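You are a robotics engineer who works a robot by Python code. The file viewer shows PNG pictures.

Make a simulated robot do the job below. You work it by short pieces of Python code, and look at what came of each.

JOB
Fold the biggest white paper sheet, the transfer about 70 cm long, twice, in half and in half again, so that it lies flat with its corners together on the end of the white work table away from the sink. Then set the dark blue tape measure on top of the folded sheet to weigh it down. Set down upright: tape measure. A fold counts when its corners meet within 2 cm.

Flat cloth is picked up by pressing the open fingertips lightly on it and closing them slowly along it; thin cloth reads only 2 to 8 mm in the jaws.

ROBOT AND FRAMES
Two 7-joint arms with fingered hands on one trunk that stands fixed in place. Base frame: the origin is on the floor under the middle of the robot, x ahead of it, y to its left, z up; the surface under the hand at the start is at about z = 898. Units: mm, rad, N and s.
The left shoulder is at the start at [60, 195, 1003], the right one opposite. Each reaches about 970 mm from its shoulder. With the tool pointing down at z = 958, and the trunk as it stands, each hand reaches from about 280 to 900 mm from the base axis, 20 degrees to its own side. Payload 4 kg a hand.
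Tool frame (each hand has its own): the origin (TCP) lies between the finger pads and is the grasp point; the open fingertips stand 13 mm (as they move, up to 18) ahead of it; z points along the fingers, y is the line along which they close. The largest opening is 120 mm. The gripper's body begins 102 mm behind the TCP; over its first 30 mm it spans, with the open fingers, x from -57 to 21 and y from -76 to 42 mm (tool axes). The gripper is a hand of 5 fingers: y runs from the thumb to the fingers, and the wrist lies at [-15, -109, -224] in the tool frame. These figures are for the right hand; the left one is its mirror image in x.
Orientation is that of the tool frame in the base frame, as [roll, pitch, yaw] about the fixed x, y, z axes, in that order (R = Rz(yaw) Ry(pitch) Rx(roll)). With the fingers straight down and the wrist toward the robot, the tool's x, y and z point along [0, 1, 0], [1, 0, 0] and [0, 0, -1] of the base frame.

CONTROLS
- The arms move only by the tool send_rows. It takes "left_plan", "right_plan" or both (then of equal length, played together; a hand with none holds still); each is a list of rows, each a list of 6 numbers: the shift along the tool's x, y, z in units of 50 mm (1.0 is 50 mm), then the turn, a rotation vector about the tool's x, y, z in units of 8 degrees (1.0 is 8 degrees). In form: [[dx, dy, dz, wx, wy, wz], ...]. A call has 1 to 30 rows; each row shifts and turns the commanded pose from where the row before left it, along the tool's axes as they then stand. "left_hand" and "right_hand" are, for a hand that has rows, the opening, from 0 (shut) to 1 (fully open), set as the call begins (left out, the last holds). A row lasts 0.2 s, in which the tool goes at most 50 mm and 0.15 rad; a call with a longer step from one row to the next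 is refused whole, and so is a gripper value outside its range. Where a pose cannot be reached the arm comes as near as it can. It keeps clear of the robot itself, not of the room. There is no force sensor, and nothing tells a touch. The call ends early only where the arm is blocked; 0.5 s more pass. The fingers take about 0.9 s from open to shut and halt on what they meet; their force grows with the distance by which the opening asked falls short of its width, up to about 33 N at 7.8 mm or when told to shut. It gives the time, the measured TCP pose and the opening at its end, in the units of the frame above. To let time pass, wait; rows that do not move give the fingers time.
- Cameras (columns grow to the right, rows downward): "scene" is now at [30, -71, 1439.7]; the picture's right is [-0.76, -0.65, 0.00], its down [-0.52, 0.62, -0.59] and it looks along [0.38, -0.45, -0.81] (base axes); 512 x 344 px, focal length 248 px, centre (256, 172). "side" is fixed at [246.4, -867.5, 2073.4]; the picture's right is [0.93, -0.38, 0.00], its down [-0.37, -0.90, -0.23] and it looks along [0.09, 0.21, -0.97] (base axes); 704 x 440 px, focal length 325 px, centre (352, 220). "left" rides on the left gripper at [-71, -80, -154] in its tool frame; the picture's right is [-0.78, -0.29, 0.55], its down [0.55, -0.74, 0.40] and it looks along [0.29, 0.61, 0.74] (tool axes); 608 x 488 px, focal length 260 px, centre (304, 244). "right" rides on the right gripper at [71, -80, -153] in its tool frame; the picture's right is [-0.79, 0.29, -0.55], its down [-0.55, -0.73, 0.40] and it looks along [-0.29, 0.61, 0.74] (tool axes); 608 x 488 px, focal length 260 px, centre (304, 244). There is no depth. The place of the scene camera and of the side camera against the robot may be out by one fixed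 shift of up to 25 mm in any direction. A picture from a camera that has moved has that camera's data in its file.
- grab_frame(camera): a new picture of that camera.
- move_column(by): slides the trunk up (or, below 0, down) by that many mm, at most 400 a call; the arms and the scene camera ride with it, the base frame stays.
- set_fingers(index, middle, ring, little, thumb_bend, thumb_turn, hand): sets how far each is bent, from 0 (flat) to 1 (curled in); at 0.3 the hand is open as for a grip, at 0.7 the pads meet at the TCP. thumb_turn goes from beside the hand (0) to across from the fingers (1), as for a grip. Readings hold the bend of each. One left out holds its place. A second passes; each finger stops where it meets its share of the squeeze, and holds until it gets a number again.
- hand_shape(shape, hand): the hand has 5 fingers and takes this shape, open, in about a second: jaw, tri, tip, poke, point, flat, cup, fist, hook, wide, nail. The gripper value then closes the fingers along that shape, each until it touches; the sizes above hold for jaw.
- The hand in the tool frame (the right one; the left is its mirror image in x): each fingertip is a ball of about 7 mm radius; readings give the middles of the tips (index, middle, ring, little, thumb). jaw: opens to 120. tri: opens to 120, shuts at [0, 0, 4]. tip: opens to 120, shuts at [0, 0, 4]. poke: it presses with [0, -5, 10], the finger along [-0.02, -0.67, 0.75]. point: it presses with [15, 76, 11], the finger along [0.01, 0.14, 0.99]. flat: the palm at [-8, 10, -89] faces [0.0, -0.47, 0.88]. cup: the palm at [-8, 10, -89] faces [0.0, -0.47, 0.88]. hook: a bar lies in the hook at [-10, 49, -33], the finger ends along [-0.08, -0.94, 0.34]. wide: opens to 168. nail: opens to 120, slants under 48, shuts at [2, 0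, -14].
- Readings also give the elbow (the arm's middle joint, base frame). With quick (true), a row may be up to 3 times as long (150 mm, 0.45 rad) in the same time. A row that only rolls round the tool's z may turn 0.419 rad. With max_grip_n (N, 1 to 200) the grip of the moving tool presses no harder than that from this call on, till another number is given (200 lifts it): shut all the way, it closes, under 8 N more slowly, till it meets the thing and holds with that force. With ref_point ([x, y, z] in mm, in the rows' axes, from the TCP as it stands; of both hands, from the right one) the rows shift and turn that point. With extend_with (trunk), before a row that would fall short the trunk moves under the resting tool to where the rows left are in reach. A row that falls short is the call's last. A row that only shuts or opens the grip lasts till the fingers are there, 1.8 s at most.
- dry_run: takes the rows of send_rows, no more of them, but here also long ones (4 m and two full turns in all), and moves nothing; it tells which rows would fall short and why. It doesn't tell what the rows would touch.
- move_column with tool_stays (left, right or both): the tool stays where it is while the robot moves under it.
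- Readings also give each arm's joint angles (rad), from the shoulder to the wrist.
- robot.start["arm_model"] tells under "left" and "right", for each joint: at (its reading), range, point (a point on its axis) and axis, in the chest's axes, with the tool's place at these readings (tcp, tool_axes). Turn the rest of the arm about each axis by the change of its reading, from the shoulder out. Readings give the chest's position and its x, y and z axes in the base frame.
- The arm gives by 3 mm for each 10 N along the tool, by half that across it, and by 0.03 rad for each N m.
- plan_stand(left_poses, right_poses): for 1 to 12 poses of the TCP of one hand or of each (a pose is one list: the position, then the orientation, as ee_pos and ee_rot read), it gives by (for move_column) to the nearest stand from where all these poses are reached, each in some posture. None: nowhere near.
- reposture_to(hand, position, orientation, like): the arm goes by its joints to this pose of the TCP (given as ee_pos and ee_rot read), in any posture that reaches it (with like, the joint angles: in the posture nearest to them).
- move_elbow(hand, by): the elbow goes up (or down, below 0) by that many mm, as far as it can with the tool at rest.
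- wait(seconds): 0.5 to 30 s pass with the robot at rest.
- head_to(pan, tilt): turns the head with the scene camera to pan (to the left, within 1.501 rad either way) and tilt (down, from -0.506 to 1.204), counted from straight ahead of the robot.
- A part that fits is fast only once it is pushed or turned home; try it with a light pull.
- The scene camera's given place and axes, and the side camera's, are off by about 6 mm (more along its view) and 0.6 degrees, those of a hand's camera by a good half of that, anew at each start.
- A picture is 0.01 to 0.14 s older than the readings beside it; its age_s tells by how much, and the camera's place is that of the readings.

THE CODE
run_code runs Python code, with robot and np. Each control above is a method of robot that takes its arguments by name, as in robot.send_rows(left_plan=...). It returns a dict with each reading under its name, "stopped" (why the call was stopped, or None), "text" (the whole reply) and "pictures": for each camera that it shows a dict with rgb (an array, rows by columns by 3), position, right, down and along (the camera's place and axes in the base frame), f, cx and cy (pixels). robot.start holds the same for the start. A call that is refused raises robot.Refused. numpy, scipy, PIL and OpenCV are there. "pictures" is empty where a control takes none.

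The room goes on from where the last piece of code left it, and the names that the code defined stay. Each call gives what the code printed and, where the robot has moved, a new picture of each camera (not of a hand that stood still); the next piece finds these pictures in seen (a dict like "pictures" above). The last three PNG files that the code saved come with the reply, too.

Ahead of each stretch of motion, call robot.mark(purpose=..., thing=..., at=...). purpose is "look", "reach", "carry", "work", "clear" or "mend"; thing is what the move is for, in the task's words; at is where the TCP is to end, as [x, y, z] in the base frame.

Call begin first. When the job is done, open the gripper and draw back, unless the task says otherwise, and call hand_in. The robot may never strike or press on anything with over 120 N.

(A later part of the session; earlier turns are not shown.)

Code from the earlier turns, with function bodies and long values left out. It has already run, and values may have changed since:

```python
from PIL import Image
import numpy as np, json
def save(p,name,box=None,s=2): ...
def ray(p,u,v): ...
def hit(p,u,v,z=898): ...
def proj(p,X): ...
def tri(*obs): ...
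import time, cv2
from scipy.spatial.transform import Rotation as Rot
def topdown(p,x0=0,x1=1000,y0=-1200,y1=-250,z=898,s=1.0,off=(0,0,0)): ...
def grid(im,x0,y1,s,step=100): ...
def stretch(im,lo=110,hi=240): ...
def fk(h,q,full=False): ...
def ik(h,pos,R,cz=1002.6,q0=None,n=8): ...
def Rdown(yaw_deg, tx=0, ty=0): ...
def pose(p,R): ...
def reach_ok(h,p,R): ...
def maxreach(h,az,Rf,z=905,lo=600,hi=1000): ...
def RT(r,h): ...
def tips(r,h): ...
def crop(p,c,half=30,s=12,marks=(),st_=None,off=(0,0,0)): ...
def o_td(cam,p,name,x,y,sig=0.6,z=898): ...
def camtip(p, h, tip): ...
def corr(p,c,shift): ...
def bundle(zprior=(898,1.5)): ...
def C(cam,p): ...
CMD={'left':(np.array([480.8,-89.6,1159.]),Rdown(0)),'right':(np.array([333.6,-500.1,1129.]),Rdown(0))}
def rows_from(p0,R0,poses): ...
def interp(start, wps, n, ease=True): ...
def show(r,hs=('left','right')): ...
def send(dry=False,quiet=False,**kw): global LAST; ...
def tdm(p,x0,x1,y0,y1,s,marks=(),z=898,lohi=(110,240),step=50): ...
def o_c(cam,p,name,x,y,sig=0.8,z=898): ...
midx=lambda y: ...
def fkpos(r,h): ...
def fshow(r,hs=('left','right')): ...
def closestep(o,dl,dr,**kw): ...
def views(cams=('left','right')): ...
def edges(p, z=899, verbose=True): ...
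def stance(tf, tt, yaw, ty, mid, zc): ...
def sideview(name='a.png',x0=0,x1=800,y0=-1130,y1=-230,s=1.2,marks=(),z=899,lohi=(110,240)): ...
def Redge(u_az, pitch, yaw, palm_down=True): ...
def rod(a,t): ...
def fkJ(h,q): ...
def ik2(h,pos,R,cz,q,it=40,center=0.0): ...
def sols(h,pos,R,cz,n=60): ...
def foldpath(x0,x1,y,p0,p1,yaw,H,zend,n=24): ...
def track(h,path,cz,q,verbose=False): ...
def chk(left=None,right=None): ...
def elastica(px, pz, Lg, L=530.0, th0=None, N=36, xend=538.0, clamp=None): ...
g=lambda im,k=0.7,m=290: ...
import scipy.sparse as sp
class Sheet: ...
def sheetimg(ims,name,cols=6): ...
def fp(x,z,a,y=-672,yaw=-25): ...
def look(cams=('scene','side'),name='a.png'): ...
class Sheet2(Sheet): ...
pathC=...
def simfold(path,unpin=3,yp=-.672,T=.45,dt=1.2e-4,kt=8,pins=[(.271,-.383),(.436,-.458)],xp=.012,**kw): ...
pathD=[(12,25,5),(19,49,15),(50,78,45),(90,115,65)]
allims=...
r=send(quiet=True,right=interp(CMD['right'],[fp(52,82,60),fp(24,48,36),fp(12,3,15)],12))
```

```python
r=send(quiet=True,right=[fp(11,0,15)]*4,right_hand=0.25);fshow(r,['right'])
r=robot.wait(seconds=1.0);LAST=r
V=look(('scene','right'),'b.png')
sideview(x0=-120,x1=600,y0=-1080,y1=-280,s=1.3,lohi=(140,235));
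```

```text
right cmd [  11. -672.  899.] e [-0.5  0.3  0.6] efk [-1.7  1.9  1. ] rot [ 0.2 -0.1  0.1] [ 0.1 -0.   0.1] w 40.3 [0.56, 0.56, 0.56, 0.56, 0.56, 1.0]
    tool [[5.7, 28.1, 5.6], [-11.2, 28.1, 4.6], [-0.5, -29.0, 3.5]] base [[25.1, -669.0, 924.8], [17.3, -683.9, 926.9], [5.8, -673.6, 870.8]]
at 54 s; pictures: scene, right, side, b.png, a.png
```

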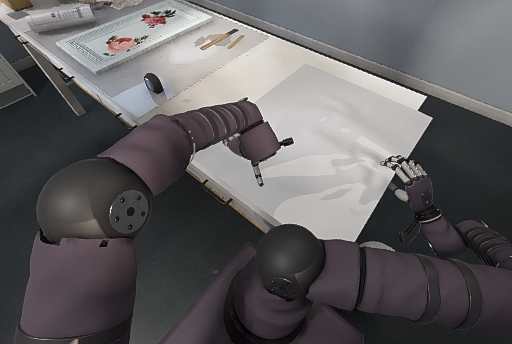

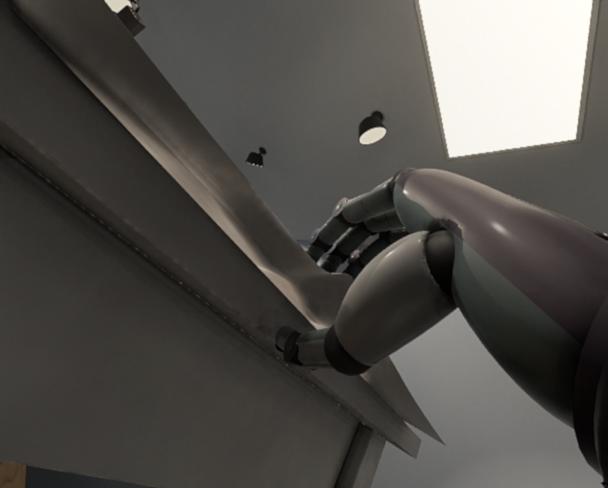

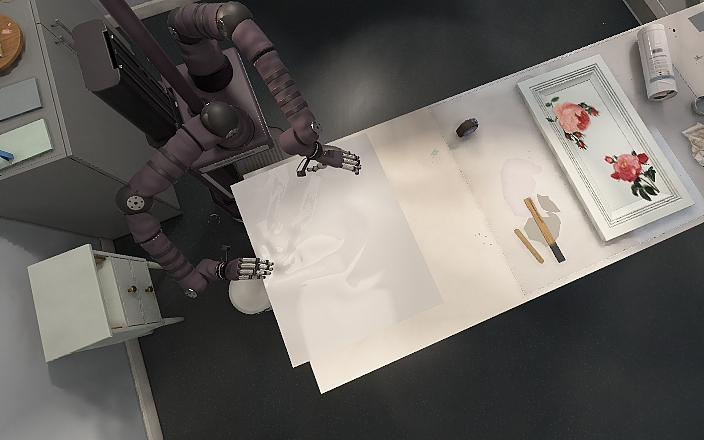

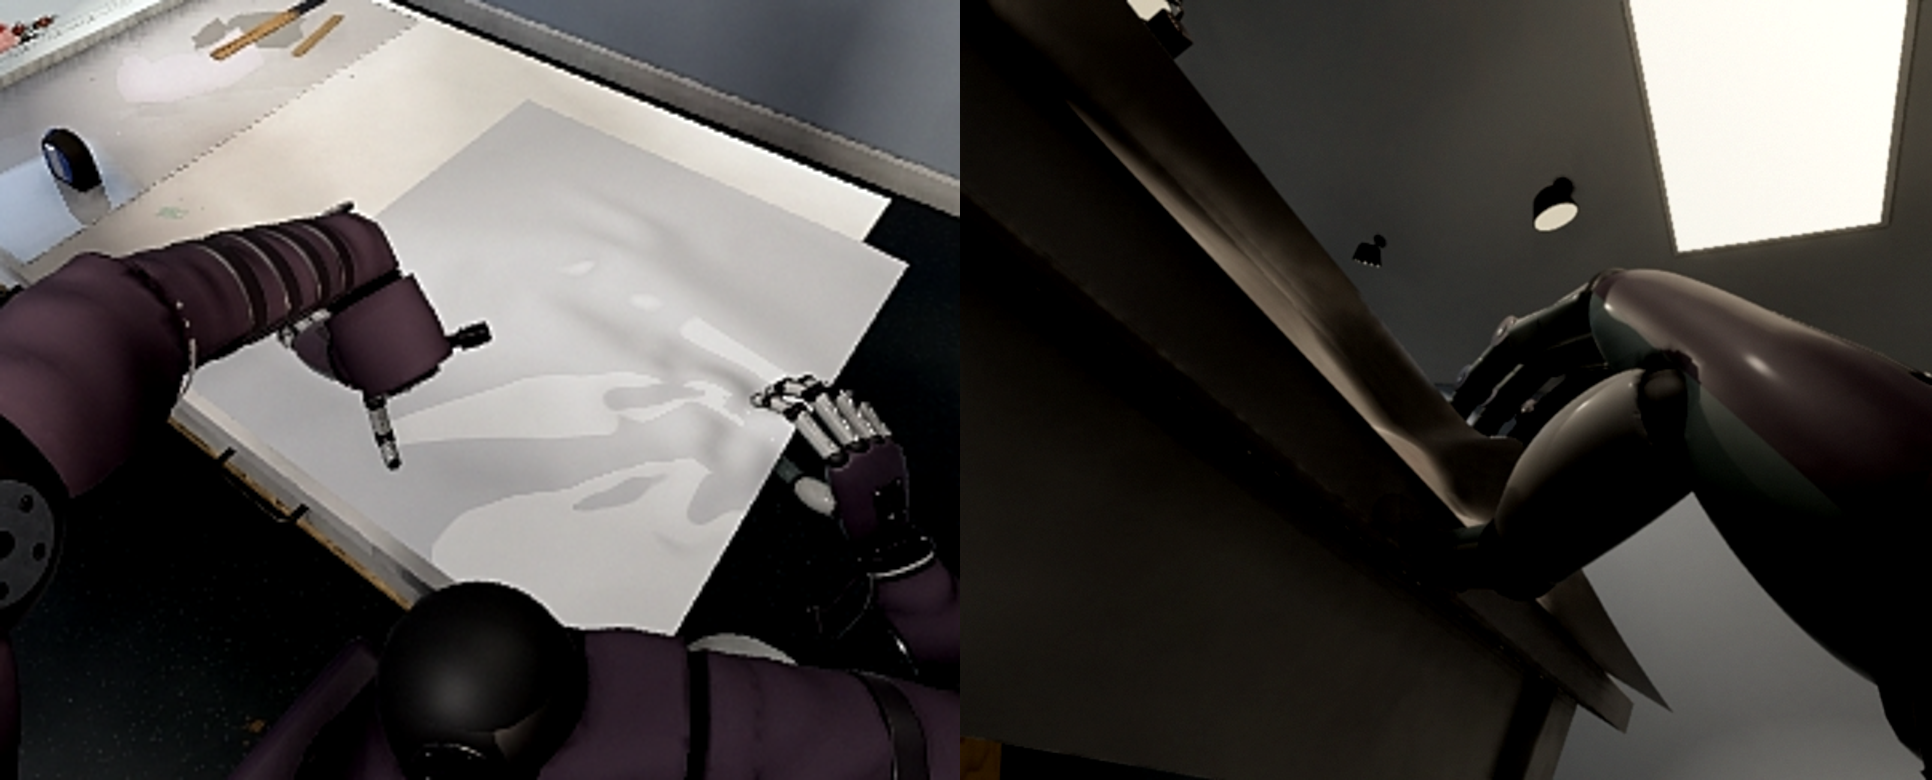

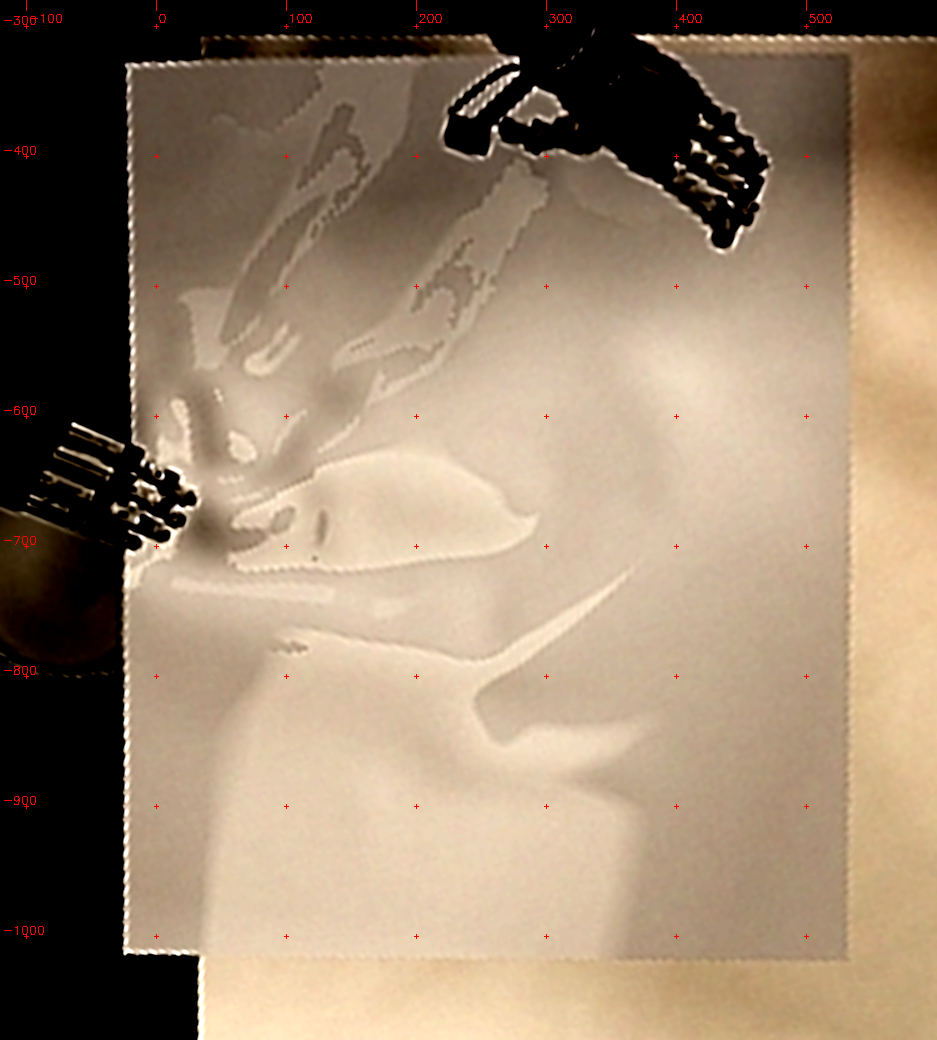

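```python
def Rside(roll,yaw=0):
    # left hand from the near edge, fingers toward -y; roll 0 = thumb on top; rolls with the flap about +y
    y=np.array([0,0,-1.]);b=np.radians(-90+yaw);z=np.array([np.cos(b),np.sin(b),0])
    return Rot.from_rotvec([0,np.radians(roll),0]).as_matrix()@np.stack([np.cross(y,z),y,z],1)
XZA=[(235,0,0),(238,30,22),(238,80,45),(236,150,62),(235,230,75),(240,300,88),(300,275,110),(380,205,130),(450,115,150),(490,45,165),(495,20,175)]
def dens(L,k=3):
    L=np.array(L,float);t=np.arange(len(L));tt=np.linspace(0,len(L)-1,(len(L)-1)*k+1);return np.stack([np.interp(tt,t,L[:,j]) for j in range(L.shape[1])],1)
print(LAST['left_joint angles'],LAST['right_joint angles'])
for yaw in (0,-15,15):
    path=[(np.array([x,-283,899+z]),Rside(a,yaw)) for x,z,a in dens(XZA)]
    for m,q,pts in sols('left',*path[0],1102,30)[:4]: print('L',yaw,np.round(q,2).tolist(),pts[3],track('left',path,1102,q))
for yaw in (-30,-40):
    path=[(np.array([x,-790,899+max(z,20)]),Redge(0,np.interp(a,[0,60,110,175],[45,70,105,135]),yaw)) for x,z,a in dens(XZA)]
    pre=interp((np.array([11,-857,899.]),Redge(0,18,yaw)),[((14,-857,920),Redge(0,45,yaw)),path[0]],12)
    print('R',yaw,track('right',[(np.array([11,-857,899.]),Redge(0,18,yaw))]*3+pre+path,1102,np.array(LAST['right_joint angles'])))
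```

```text
[-1.042, 1.199, 0.173, 1.243, 2.016, -0.78, -1.731] [-0.353, -1.309, -2.032, 1.457, 0.925, 1.513, -2.574]
L 0 [-1.26, 0.99, -0.46, 2.31, 2.3, 0.9, 0.33] [ 170.4  -23.5 1358.9] (np.float64(102.0), np.float64(0.04), np.float64(0.26))
L 0 [1.43, -1.21, 2.3, 2.31, 2.32, 1.17, 0.72] [  39.8  -89.  1314. ] (np.float64(238.8), np.float64(0.04), np.float64(0.15))
L 0 [0.1, 1.39, 1.01, 2.33, 0.71, -0.66, 1.08] [ 411.7  210.9 1141.4] (np.float64(102.0), np.float64(0.04), np.float64(0.35))
L 0 [-2.08, 1.55, -0.73, 2.53, -0.38, -1.48, -2.32] [ -89.3 -114.5 1191.5] (np.float64(0.5), np.float64(0.04), np.float64(0.2))
L -15 [-1.14, 1.0, -0.42, 2.15, 1.9, 0.9, 0.43] [ 203.9  -12.5 1351.3] (np.float64(31.1), np.float64(0.04), np.float64(0.17))
L -15 [-0.15, 1.1, 0.5, 2.15, 1.94, 0.16, -0.2] [ 381.8  176.2 1249.1] (np.float64(200.2), np.float64(0.04), np.float64(0.36))
L -15 [-0.01, 1.19, 0.79, 2.16, 1.12, -0.15, 0.61] [ 397.   203.3 1211. ] (np.float64(31.1), np.float64(0.04), np.float64(0.29))
L -15 [1.58, -1.22, 2.31, 2.16, 2.05, 1.27, 0.64] [  91.3  -91.9 1308.7] (np.float64(181.9), np.float64(0.04), np.float64(0.12))
L 15 [1.2, -1.22, 2.29, 2.4, 2.59, 1.02, 0.91] [ -37.1  -79.8 1304.8] (np.float64(304.2), np.float64(0.04), np.float64(0.17))
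L 15 [-0.21, 1.31, 0.93, 2.4, 0.54, -1.0, 1.69] [ 392.3  123.3 1202.2] (np.float64(137.6), np.float64(0.04), np.float64(0.42))
L 15 [-1.77, 1.12, -0.73, 2.41, 2.62, 0.96, 0.7] [  18.1  -69.2 1335.5] (np.float64(168.8), np.float64(0.04), np.float64(0.28))
L 15 [-1.8, 1.12, -0.32, 2.5, 0.01, -0.98, -2.77] [  -3.3  -70.6 1328.9] (np.float64(0.2), np.float64(0.04), np.float64(0.29))
R -30 (np.float64(0.2), np.float64(0.14), np.float64(0.15))
R -40 (np.float64(0.3), np.float64(0.12), np.float64(0.15))
at 54 s; pictures: none, as the robot has not moved
```

```python
def Rside(roll,yaw=0,up=True):
    y=np.array([0,0,-1. if up else 1.]);b=np.radians(-90+yaw);z=np.array([np.cos(b),np.sin(b),0])
    return Rot.from_rotvec([0,np.radians(roll),0]).as_matrix()@np.stack([np.cross(y,z),y,z],1)
t0=time.time()
for cz in (1102,):
  for up in (True,False):
    for yaw in (-15,-25,-35,-45):
        path=[(np.array([x+15,-283,899+z]),Rside(a,yaw,up)) for x,z,a in dens(XZA)]
        for m,q,pts in sols('left',*path[0],cz,24)[:5]:
            res=track('left',path,cz,q)
            if res[0]<3: print(cz,up,yaw,np.round(q,2).tolist(),pts[3],[float(v) for v in res])
print(time.time()-t0)
```

```text
1102 True -15 [0.29, 1.43, 0.77, 2.41, -2.56, 0.41, -2.34] [ 405.4  272.6 1098.4] [0.1, 0.15, 0.15]
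1102 True -25 [-1.12, 1.04, -0.45, 2.0, 1.65, 0.98, 0.55] [ 215.5  -18.9 1338.6] [0.2, 0.09, 0.14]
1102 True -25 [-0.32, 1.01, 0.47, 2.04, 0.95, 0.28, 0.86] [ 354.2  139.5 1291.7] [0.2, 0.09, 0.14]
1102 True -25 [0.13, 1.24, 0.65, 2.32, -2.43, 0.08, -2.43] [ 403.1  243.1 1175.6] [0.1, 0.24, 0.16]
1102 True -35 [-1.05, 1.07, -0.39, 1.87, 1.43, 1.02, 0.61] [ 233.3  -16.5 1328.2] [0.0, 0.32, 0.12]
1102 True -35 [-0.39, 1.02, 0.41, 1.94, 0.71, 0.46, 1.02] [ 348.4  121.1 1294.4] [0.0, 0.32, 0.12]
1102 True -35 [-0.11, 1.1, 0.44, 2.21, -2.36, -0.27, -2.5] [ 385.7  190.3 1241.3] [0.0, 0.28, 0.16]
1102 True -35 [-1.57, 1.43, -0.9, 2.25, -1.23, -1.63, -2.82] [  88.5 -128.1 1246.5] [0.1, 0.18, 0.24]
1102 True -45 [-1.0, 1.1, -0.33, 1.74, 1.23, 1.08, 0.67] [ 248.2  -17.4 1315. ] [0.0, 0.29, 0.11]
1102 True -45 [-0.41, 1.06, 0.42, 1.84, 0.51, 0.63, 1.11] [ 351.5  108.8 1284.3] [0.0, 0.29, 0.12]
1102 True -45 [-0.35, 1.05, 0.21, 2.07, -2.35, -0.58, -2.53] [ 361.8  131.8 1276.7] [0.0, 0.33, 0.14]
1102 False -15 [0.04, 1.63, 0.36, 2.05, -1.78, -1.4, -0.34] [ 409.9  175.2 1049.9] [0.3, 0.04, 0.31]
1102 False -25 [-0.01, 1.62, 0.34, 1.94, -1.9, -1.43, -0.12] [ 409.8  162.  1056.7] [0.2, 0.05, 0.28]
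1102 False -35 [-0.06, 1.64, 0.33, 1.8, -2.01, -1.49, 0.09] [ 407.8  143.9 1057.4] [0.2, 0.07, 0.32]
1102 False -45 [-0.11, 1.68, 0.33, 1.65, -2.12, -1.57, 0.29] [ 403.2  122.7 1051.4] [0.2, 0.1, 0.25]
20.134744882583618
at 54 s; pictures: none, as the robot has not moved
```

```python
def sim2(path,T=.5,dt=1e-4,**kw):
    # path rows: right x,z,angle, left x,z,angle (nan: left not holding); sheet edge starts at x=200
    s=Sheet2(x0=.2,y0=-.951,**kw);yr,yl=-.79,-.283
    loc=np.array([[.006,.01],[.006,-.01],[-.012,0]])
    Wr=np.array([s.bary(np.array([.235,yr])+l) for l in loc]);Wl=np.array([s.bary(np.array([.25,yl])+l) for l in loc])
    prev=np.array([235,0,0,250,0,0.]);ims=[];log=[]
    def pts(x,z,a,y):
        a=np.radians(a);return np.stack([x/1e3+loc[:,0]*np.cos(a),y+loc[:,1],z/1e3-loc[:,0]*np.sin(a)],1)
    for q in path:
        q=np.array(q,float);two=not np.isnan(q[3]);q=np.where(np.isnan(q),prev,q)
        def f(t):
            c=prev+(q-prev)*t;return np.vstack([pts(*c[:3],yr),pts(*c[3:],yl)]) if two else pts(*c[:3],yr)
        s.run(np.vstack([Wr,Wl]) if two else Wr,f,T,kp=600.,dt=dt);prev=q
        xs=s.x.copy();s.x=s.x-[.15,.07,0];ims.append(s.draw());s.x=xs;log.append(np.round(s.x[[0,s.ny-1,-s.ny,-1]]*1e3).astype(int).tolist())
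    return s,ims,log
def both(x,z,a): return (x,z,a,x+15*np.cos(np.radians(a)),z-15*np.sin(np.radians(a)),a)
N_=np.nan
pathE=[(248,42,36,N_,N_,N_),both(248,42,36),both(268,85,58),both(275,150,72),both(265,230,78),both(255,300,85),both(300,275,108),both(380,205,130),both(450,115,145),both(490,50,150),both(497,32,155)]
allims=[];t0=time.time()
for kw in [dict(nx=13,ny=17,Lg=.075,diag=1,k=2000.),dict(nx=13,ny=17,Lg=.075,diag=-1,k=2000.),dict(nx=13,ny=17,Lg=.05,diag=1,k=2000.),dict(nx=13,ny=17,Lg=.05,diag=-1,k=2000.)]:
    s,ims,log=sim2(pathE,mu=.3,**kw);allims+=[ims[i] for i in (0,1,2,5,7,10)];print(kw,log[5][2:],log[-1])
sheetimg(allims,'a.png');print(time.time()-t0)
```

```text
{'nx': 13, 'ny': 17, 'Lg': 0.075, 'diag': 1, 'k': 2000.0} [[585, -948, 0], [577, -250, 0]] [[531, -951, 41], [530, -254, 45], [607, -929, 0], [562, -233, 0]]
{'nx': 13, 'ny': 17, 'Lg': 0.075, 'diag': -1, 'k': 2000.0} [[576, -952, 0], [578, -254, 0]] [[532, -951, 38], [528, -254, 49], [583, -969, 0], [629, -273, 0]]
{'nx': 13, 'ny': 17, 'Lg': 0.05, 'diag': 1, 'k': 2000.0} [[580, -948, 0], [571, -250, 0]] [[540, -947, 18], [532, -254, 37], [576, -942, 0], [552, -244, 0]]
{'nx': 13, 'ny': 17, 'Lg': 0.05, 'diag': -1, 'k': 2000.0} [[561, -955, 0], [573, -257, 0]] [[538, -944, 0], [529, -253, 47], [538, -951, 0], [538, -253, 0]]
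76.18357467651367
at 54 s; pictures: a.png
```

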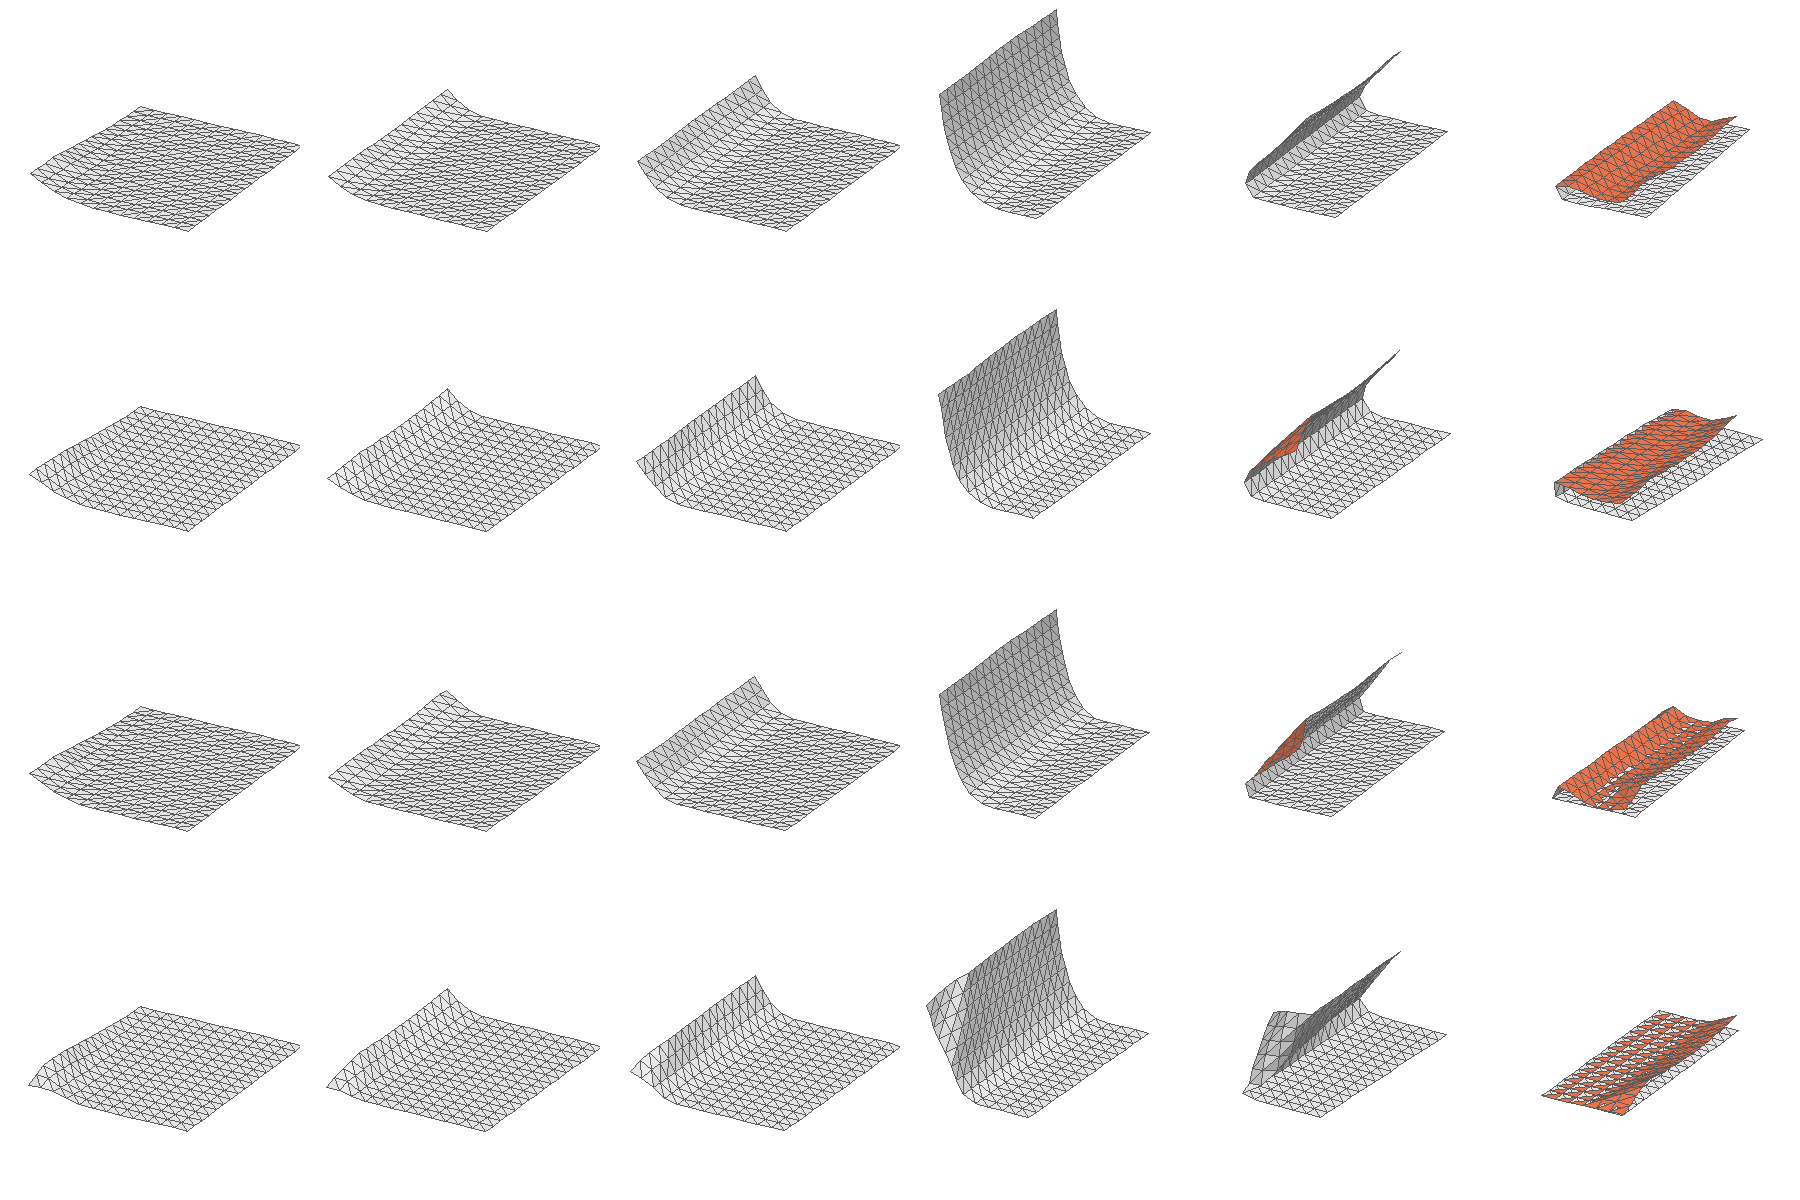

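```python
YR=-32
RE=Redge(0,16,YR)
pr=interp(CMD['right'],[((-45,-690,899),Redge(0,16,-27)),((-55,-780,899),Redge(0,16,-30)),((-48,-860,899),RE)],10)
print(chk(right=pr+interp(pr[-1],[((11,-872,897),RE)],4)))
robot.mark(purpose='mend',thing='white paper sheet',at=[-48,-860,899])
r=send(quiet=True,right=pr)
r=robot.hand_shape(shape='tip',hand='right');LAST=r;fshow(r,['right']);print(r['right_fingertips'],r['right_joint angles'])
V=views(('right',));Image.fromarray(g(V['right']['rgb'],.6,300)).resize((1216,976),Image.LANCZOS).save('b.png')
sideview(x0=-120,x1=600,y0=-1080,y1=-280,s=1.3,lohi=(140,235));
```

```text
every row is in reach
  right cmd [ -48. -860.  899.] e [-1.6  0.3  3.1] efk [-1.2  1.1  2.4] rot [-0.1  0.2 -0. ] [ 0.   0.2 -0.1] w 112.3 [0.3, 0.9, 0.94, 0.93, 0.35, 0.97]
    tool [[0.8, 65.7, 4.6], [-8.4, -8.7, -51.3], [0.0, -66.2, 1.5]] base [[-27.4, -861.4, 964.1], [-98.2, -839.8, 906.9], [-66.6, -860.5, 838.1]]
[[0.8, 65.7, 4.6], [-8.4, -8.7, -51.3], [-23.8, -10.4, -62.1], [-37.8, -11.0, -68.4], [0.0, -66.2, 1.5]] [-0.796, -1.454, -1.948, 0.504, 0.922, 1.609, -2.161]
at 59 s; pictures: scene, right, side, b.png, a.png
```

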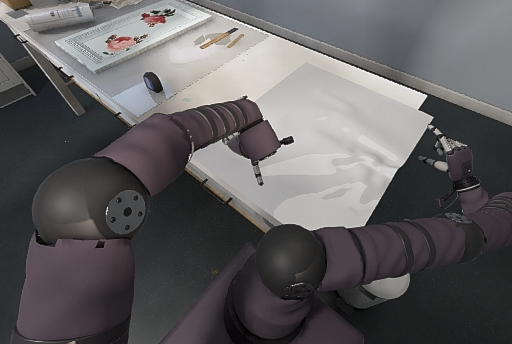

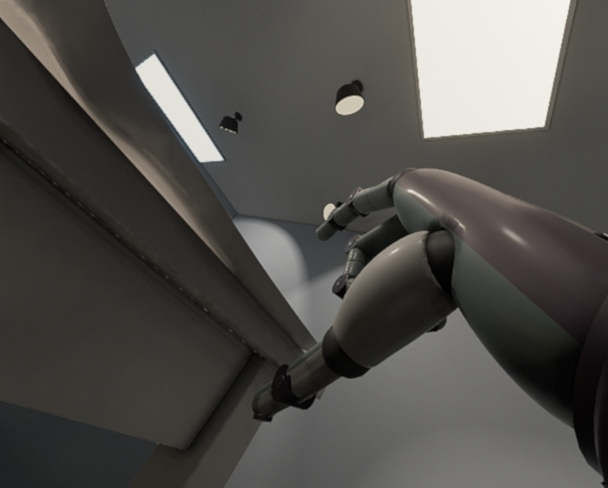

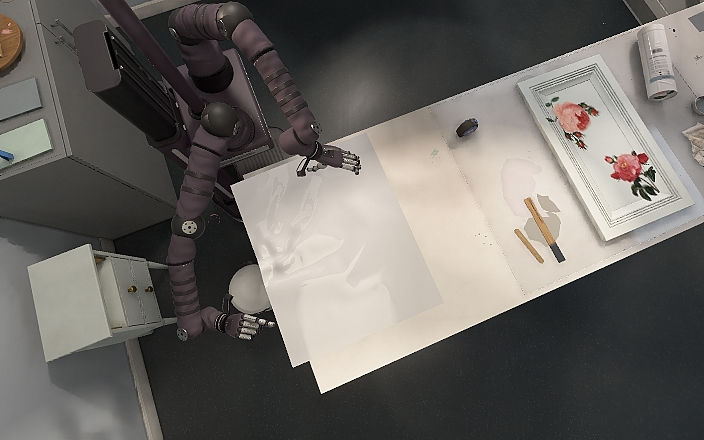

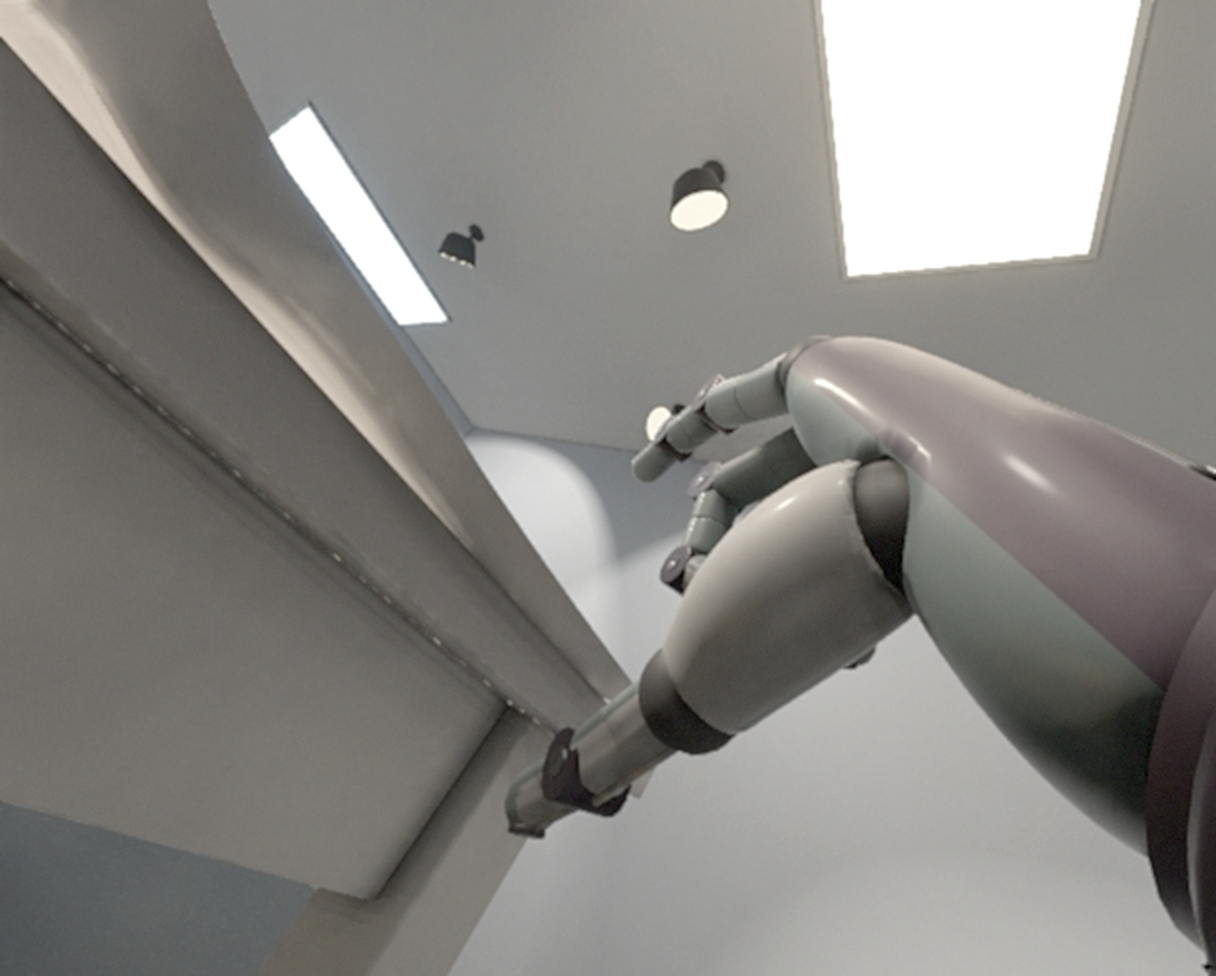

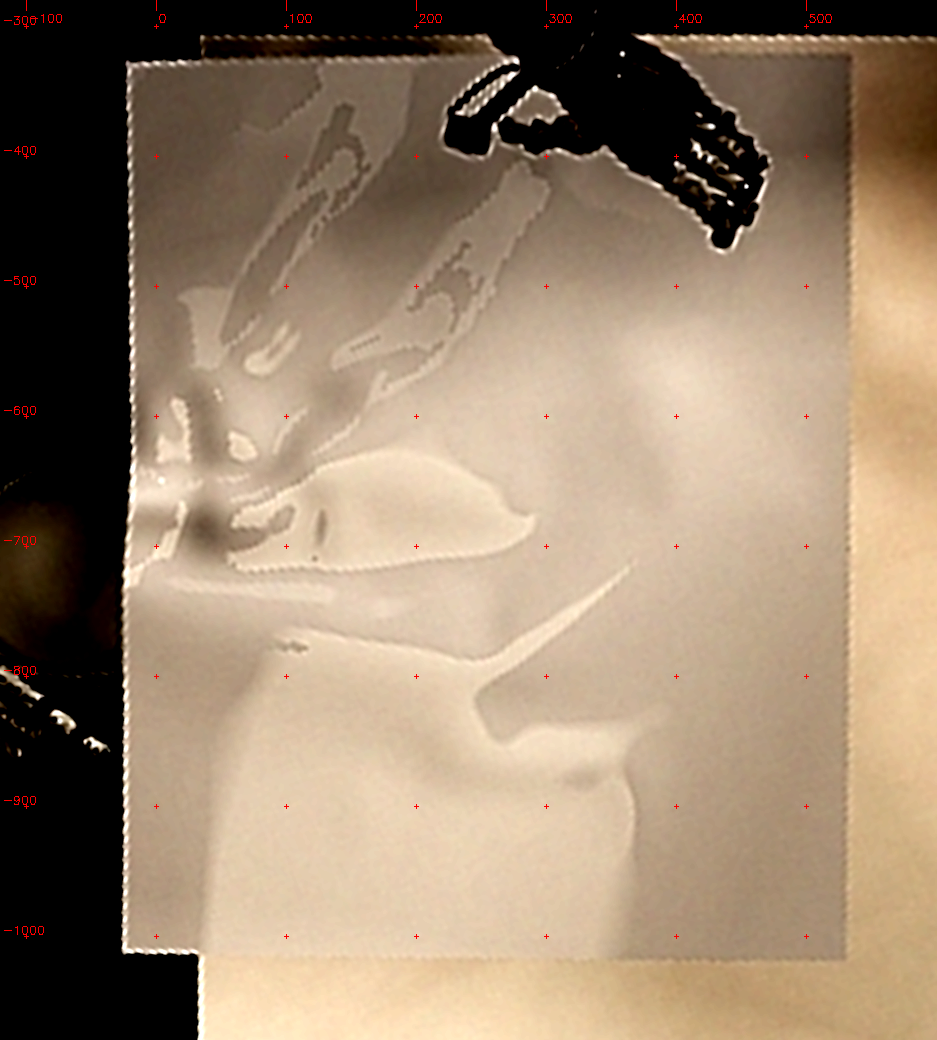

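```python
G1=np.array([-3.5,-872,895.5])
robot.mark(purpose='reach',thing='white paper sheet',at=list(map(float,G1)))
r=send(quiet=True,right=interp(CMD['right'],[(G1,RE)],5),right_hand=0.3);fshow(r,['right'])
a=g(views(('right',))['right']['rgb'],.6,300)
r=send(quiet=True,right=[(G1,RE)],right_hand=0.0,max_grip_n=12);fshow(r,['right'])
b=g(views(('right',))['right']['rgb'],.6,300)
Image.fromarray(np.hstack([a[150:450,150:450],b[150:450,150:450]])).resize((1800,900),Image.BICUBIC).save('a.png')
```

```text
right cmd [  -3.5 -872.   895.5] e [-1.5  0.2  0.7] efk [-1.3  1.   2.1] rot [ 0.   0.2 -0.1] [ 0.1  0.  -0.2] w 39.9 [0.59, 0.93, 0.95, 0.96, 0.55, 1.0]
    tool [[0.4, 23.8, 3.3], [-8.0, -7.5, -55.9], [-0.2, -30.1, 3.7]] base [[4.5, -873.2, 918.2], [-56.8, -849.1, 903.3], [-10.4, -874.0, 866.4]]
  right cmd [  -3.5 -872.   895.5] e [-1.6  0.5  1.1] efk [-1.2  1.3  3. ] rot [ 0.   0.2 -0.1] [-0.1  0.1 -0.3] w 0.1 [0.7, 0.93, 0.95, 0.96, 0.7, 1.0]
    tool [[-0.6, 4.1, 6.0], [-8.2, -7.5, -57.3], [0.3, -10.7, 5.1]] base [[0.6, -875.2, 899.2], [-58.1, -848.3, 904.0], [-3.7, -873.9, 885.1]]
at 63 s; pictures: scene, right, side, a.png
```

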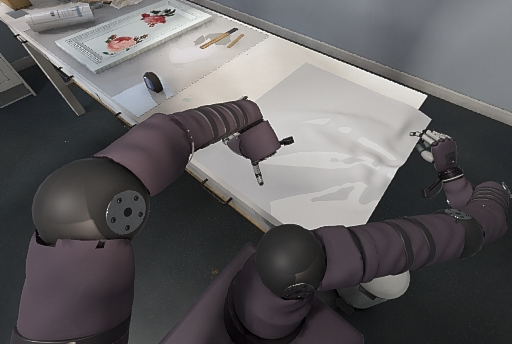

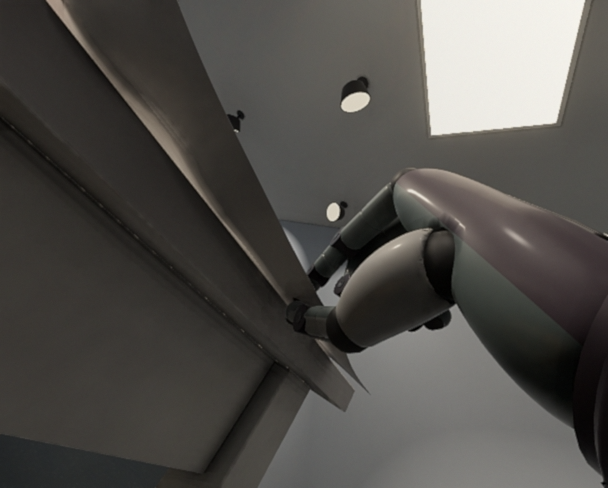

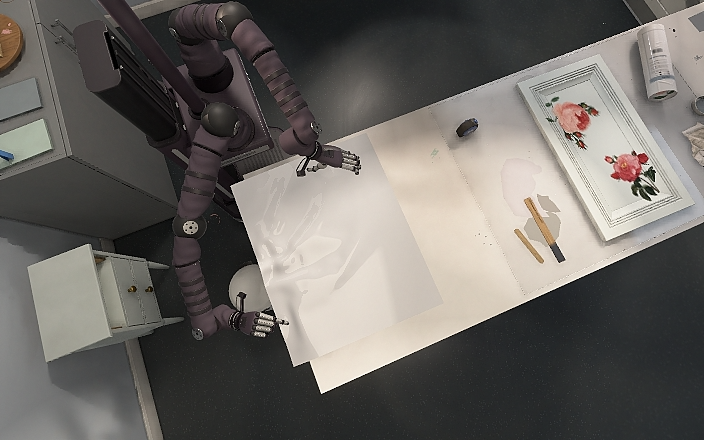

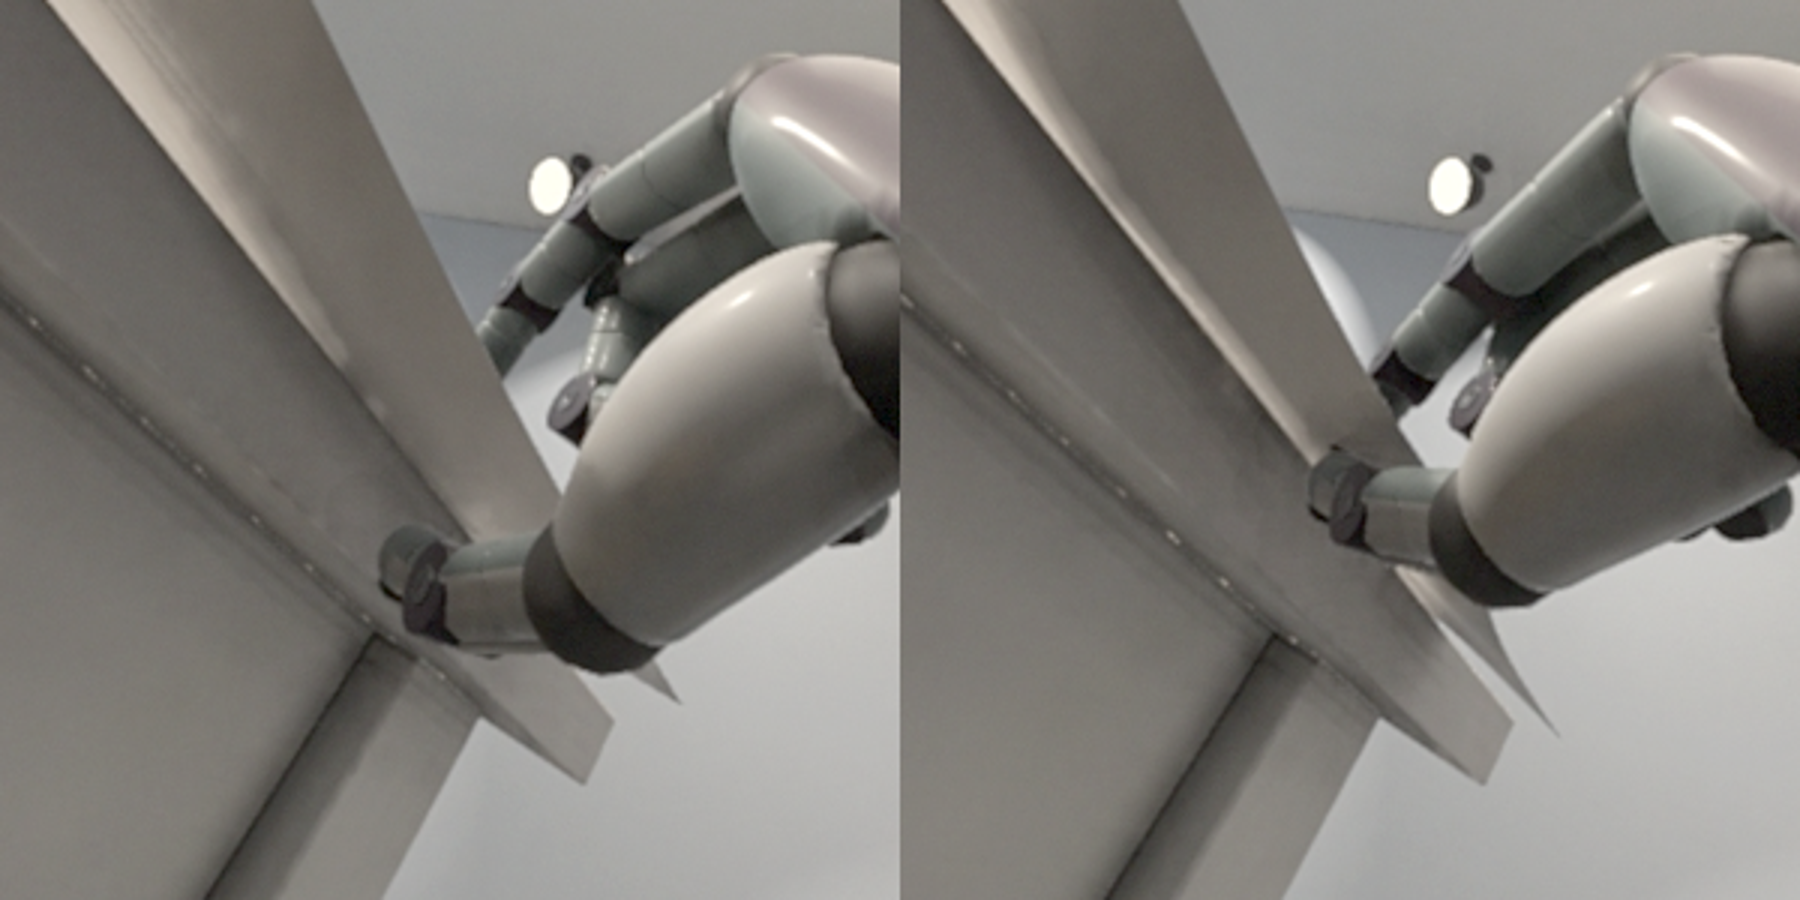

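```python
robot.mark(purpose='work',thing='white paper sheet',at=[10,-872,943])
r=send(quiet=True,right=interp(CMD['right'],[fp(-2,13,22,-872,YR),fp(3,29,30,-872,YR),fp(10,44,38,-872,YR)],6));fshow(r,['right'])
V=look(('scene','right'),'b.png')
sideview(x0=-120,x1=600,y0=-1080,y1=-280,s=1.3,lohi=(140,235));
```

```text
right cmd [  10. -872.  943.] e [-0.5  0.8  0.7] efk [-2.2  2.6  2.1] rot [ 0. -0.  0.] [ 0.1 -0.1  0. ] w 0.1 [0.7, 1.0, 1.0, 1.0, 0.7, 1.0]
    tool [[0.7, 1.7, 5.5], [-8.0, -5.1, -70.2], [-0.4, -7.4, 4.0]] base [[14.5, -873.5, 941.9], [-43.9, -840.8, 978.9], [7.5, -873.7, 935.9]]
at 67 s; pictures: scene, right, side, b.png, a.png
```

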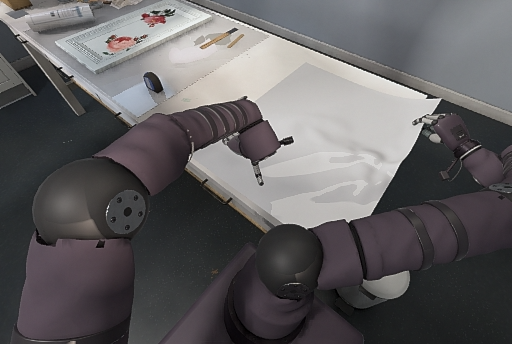

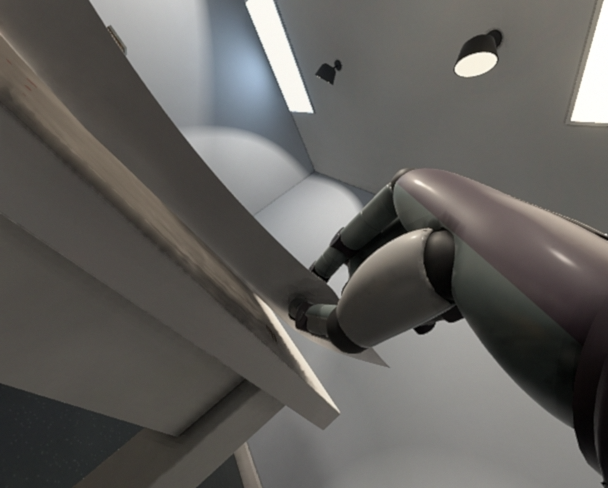

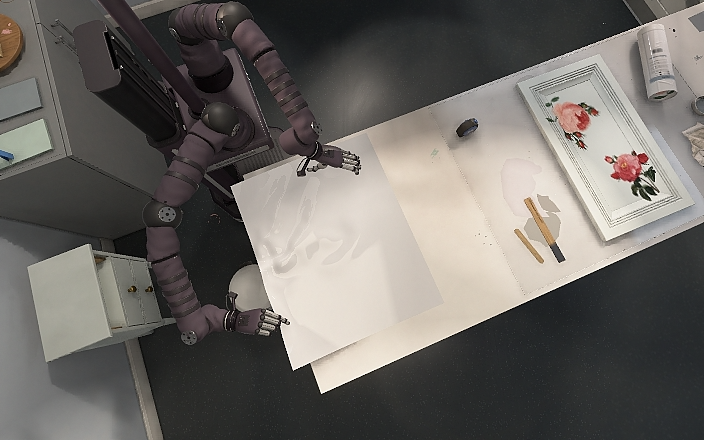

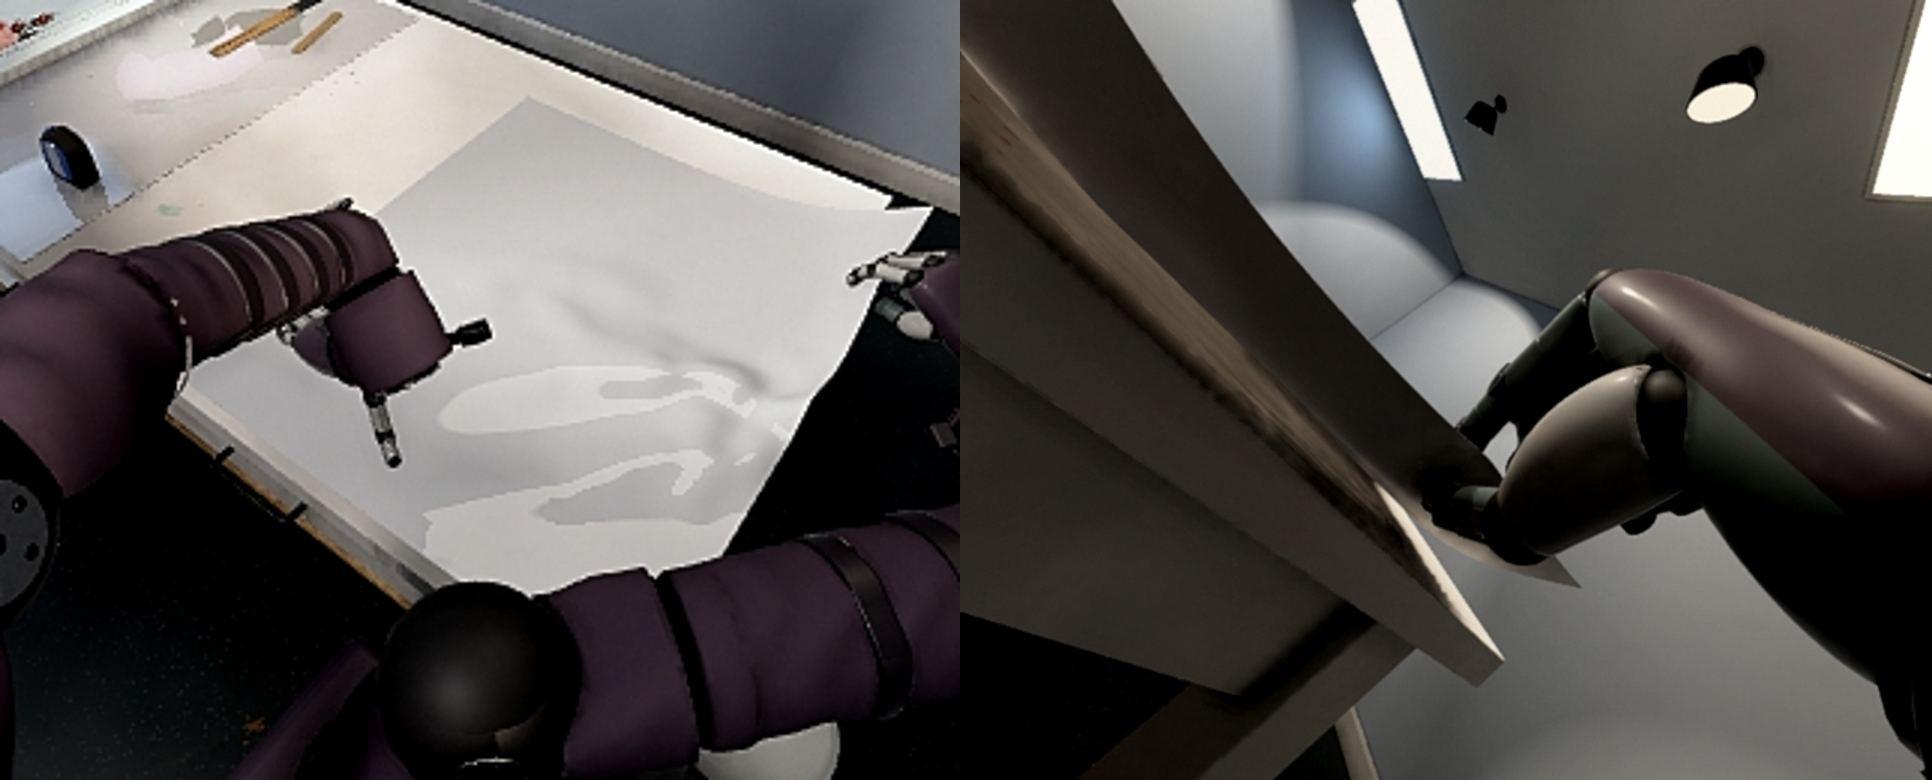

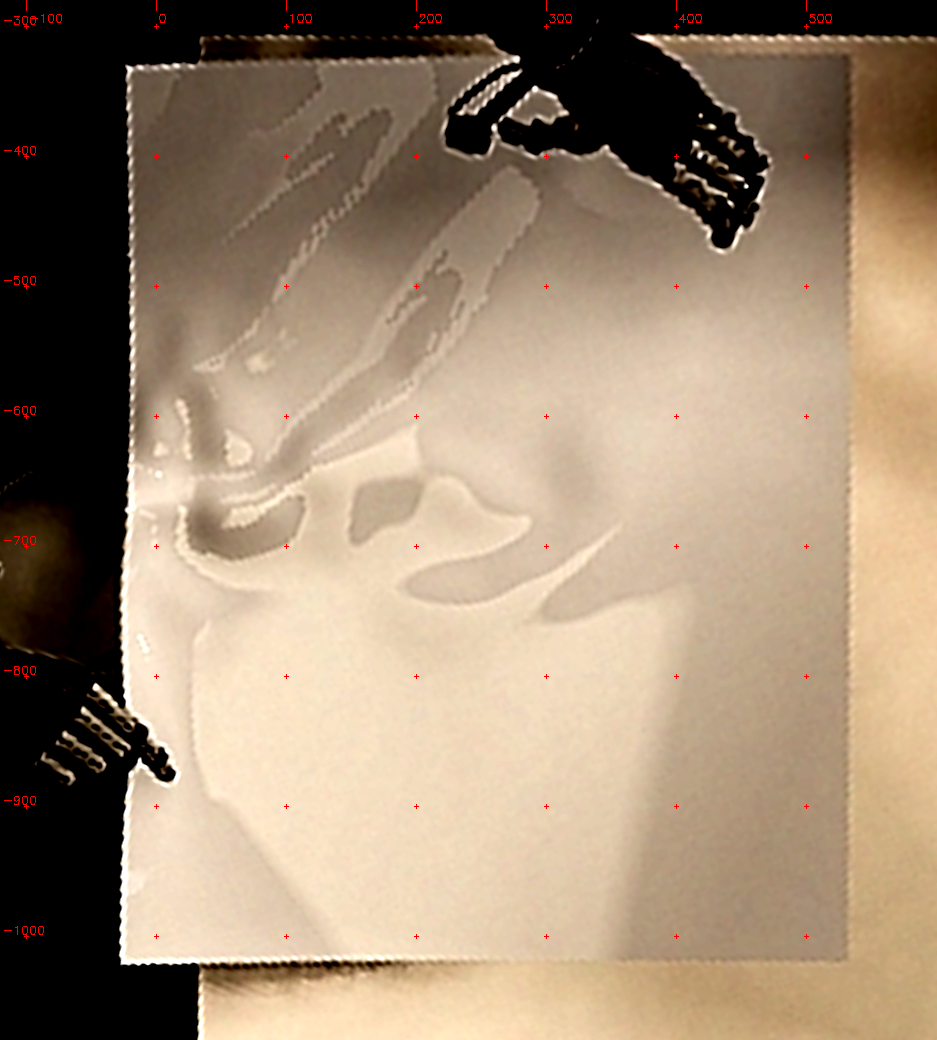

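```python
def rigid(pose_,piv,dxy,deg):
    Rz=Rot.from_euler('z',deg,degrees=True).as_matrix();piv=np.r_[piv,0]
    return (Rz@(pose_[0]-piv)+piv+np.r_[dxy,0],Rz@pose_[1])
n=16;ts=np.arange(1,n+1)/n;ts=0.5*ts+0.5*(3*ts**2-2*ts**3)
pl=[rigid(CMD['left'],(271,-383),np.array([220,66])*t,-1.2*t) for t in ts];pr=[rigid(CMD['right'],(271,-383),np.array([220,66])*t,-1.2*t) for t in ts]
print(chk(left=pl,right=pr))
robot.mark(purpose='work',thing='white paper sheet',at=list(map(float,pr[-1][0])))
r=send(quiet=True,left=pl,right=pr);fshow(r);print(r['left_joint angles'],r['right_joint angles'])
sideview(x0=100,x1=900,y0=-1030,y1=-200,s=1.3,lohi=(120,235));
```

```text
every row is in reach
  left cmd [ 573.5 -357.   887.9] e [-2.9 -0.2  4.9] efk [-1.6  0.8  5. ] rot [-0.2 -0.1  0.1] [-0.3 -0.   0.1] w 167.9 [0.17, 0.19, 0.17, 0.04, 0.0, 1.0]
    tool [[-6.0, 90.8, -13.1], [11.3, 90.6, -11.6], [-1.4, -91.3, -15.9]] base [[649.1, -402.7, 907.7], [656.6, -387.2, 906.2], [487.9, -317.8, 906.9]]
  right cmd [ 219.8 -800.4  943. ] e [0.1 1.3 1.1] efk [-0.9  2.2  2.6] rot [ 0.1  0.1 -0.1] [-0.   0.1  0. ] w 0.1 [0.7, 1.0, 1.0, 1.0, 0.7, 1.0]
    tool [[0.7, 1.7, 5.5], [-8.0, -5.1, -70.2], [0.9, -6.9, 4.0]] base [[224.9, -801.5, 942.3], [167.1, -767.7, 979.5], [218.7, -800.4, 936.3]]
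[-0.649, 1.297, 0.251, 0.942, 2.086, -0.7, -2.272] [-0.651, -1.0, -1.887, 1.578, 1.173, 0.819, -2.827]
at 72 s; pictures: scene, right, left, side, a.png
```

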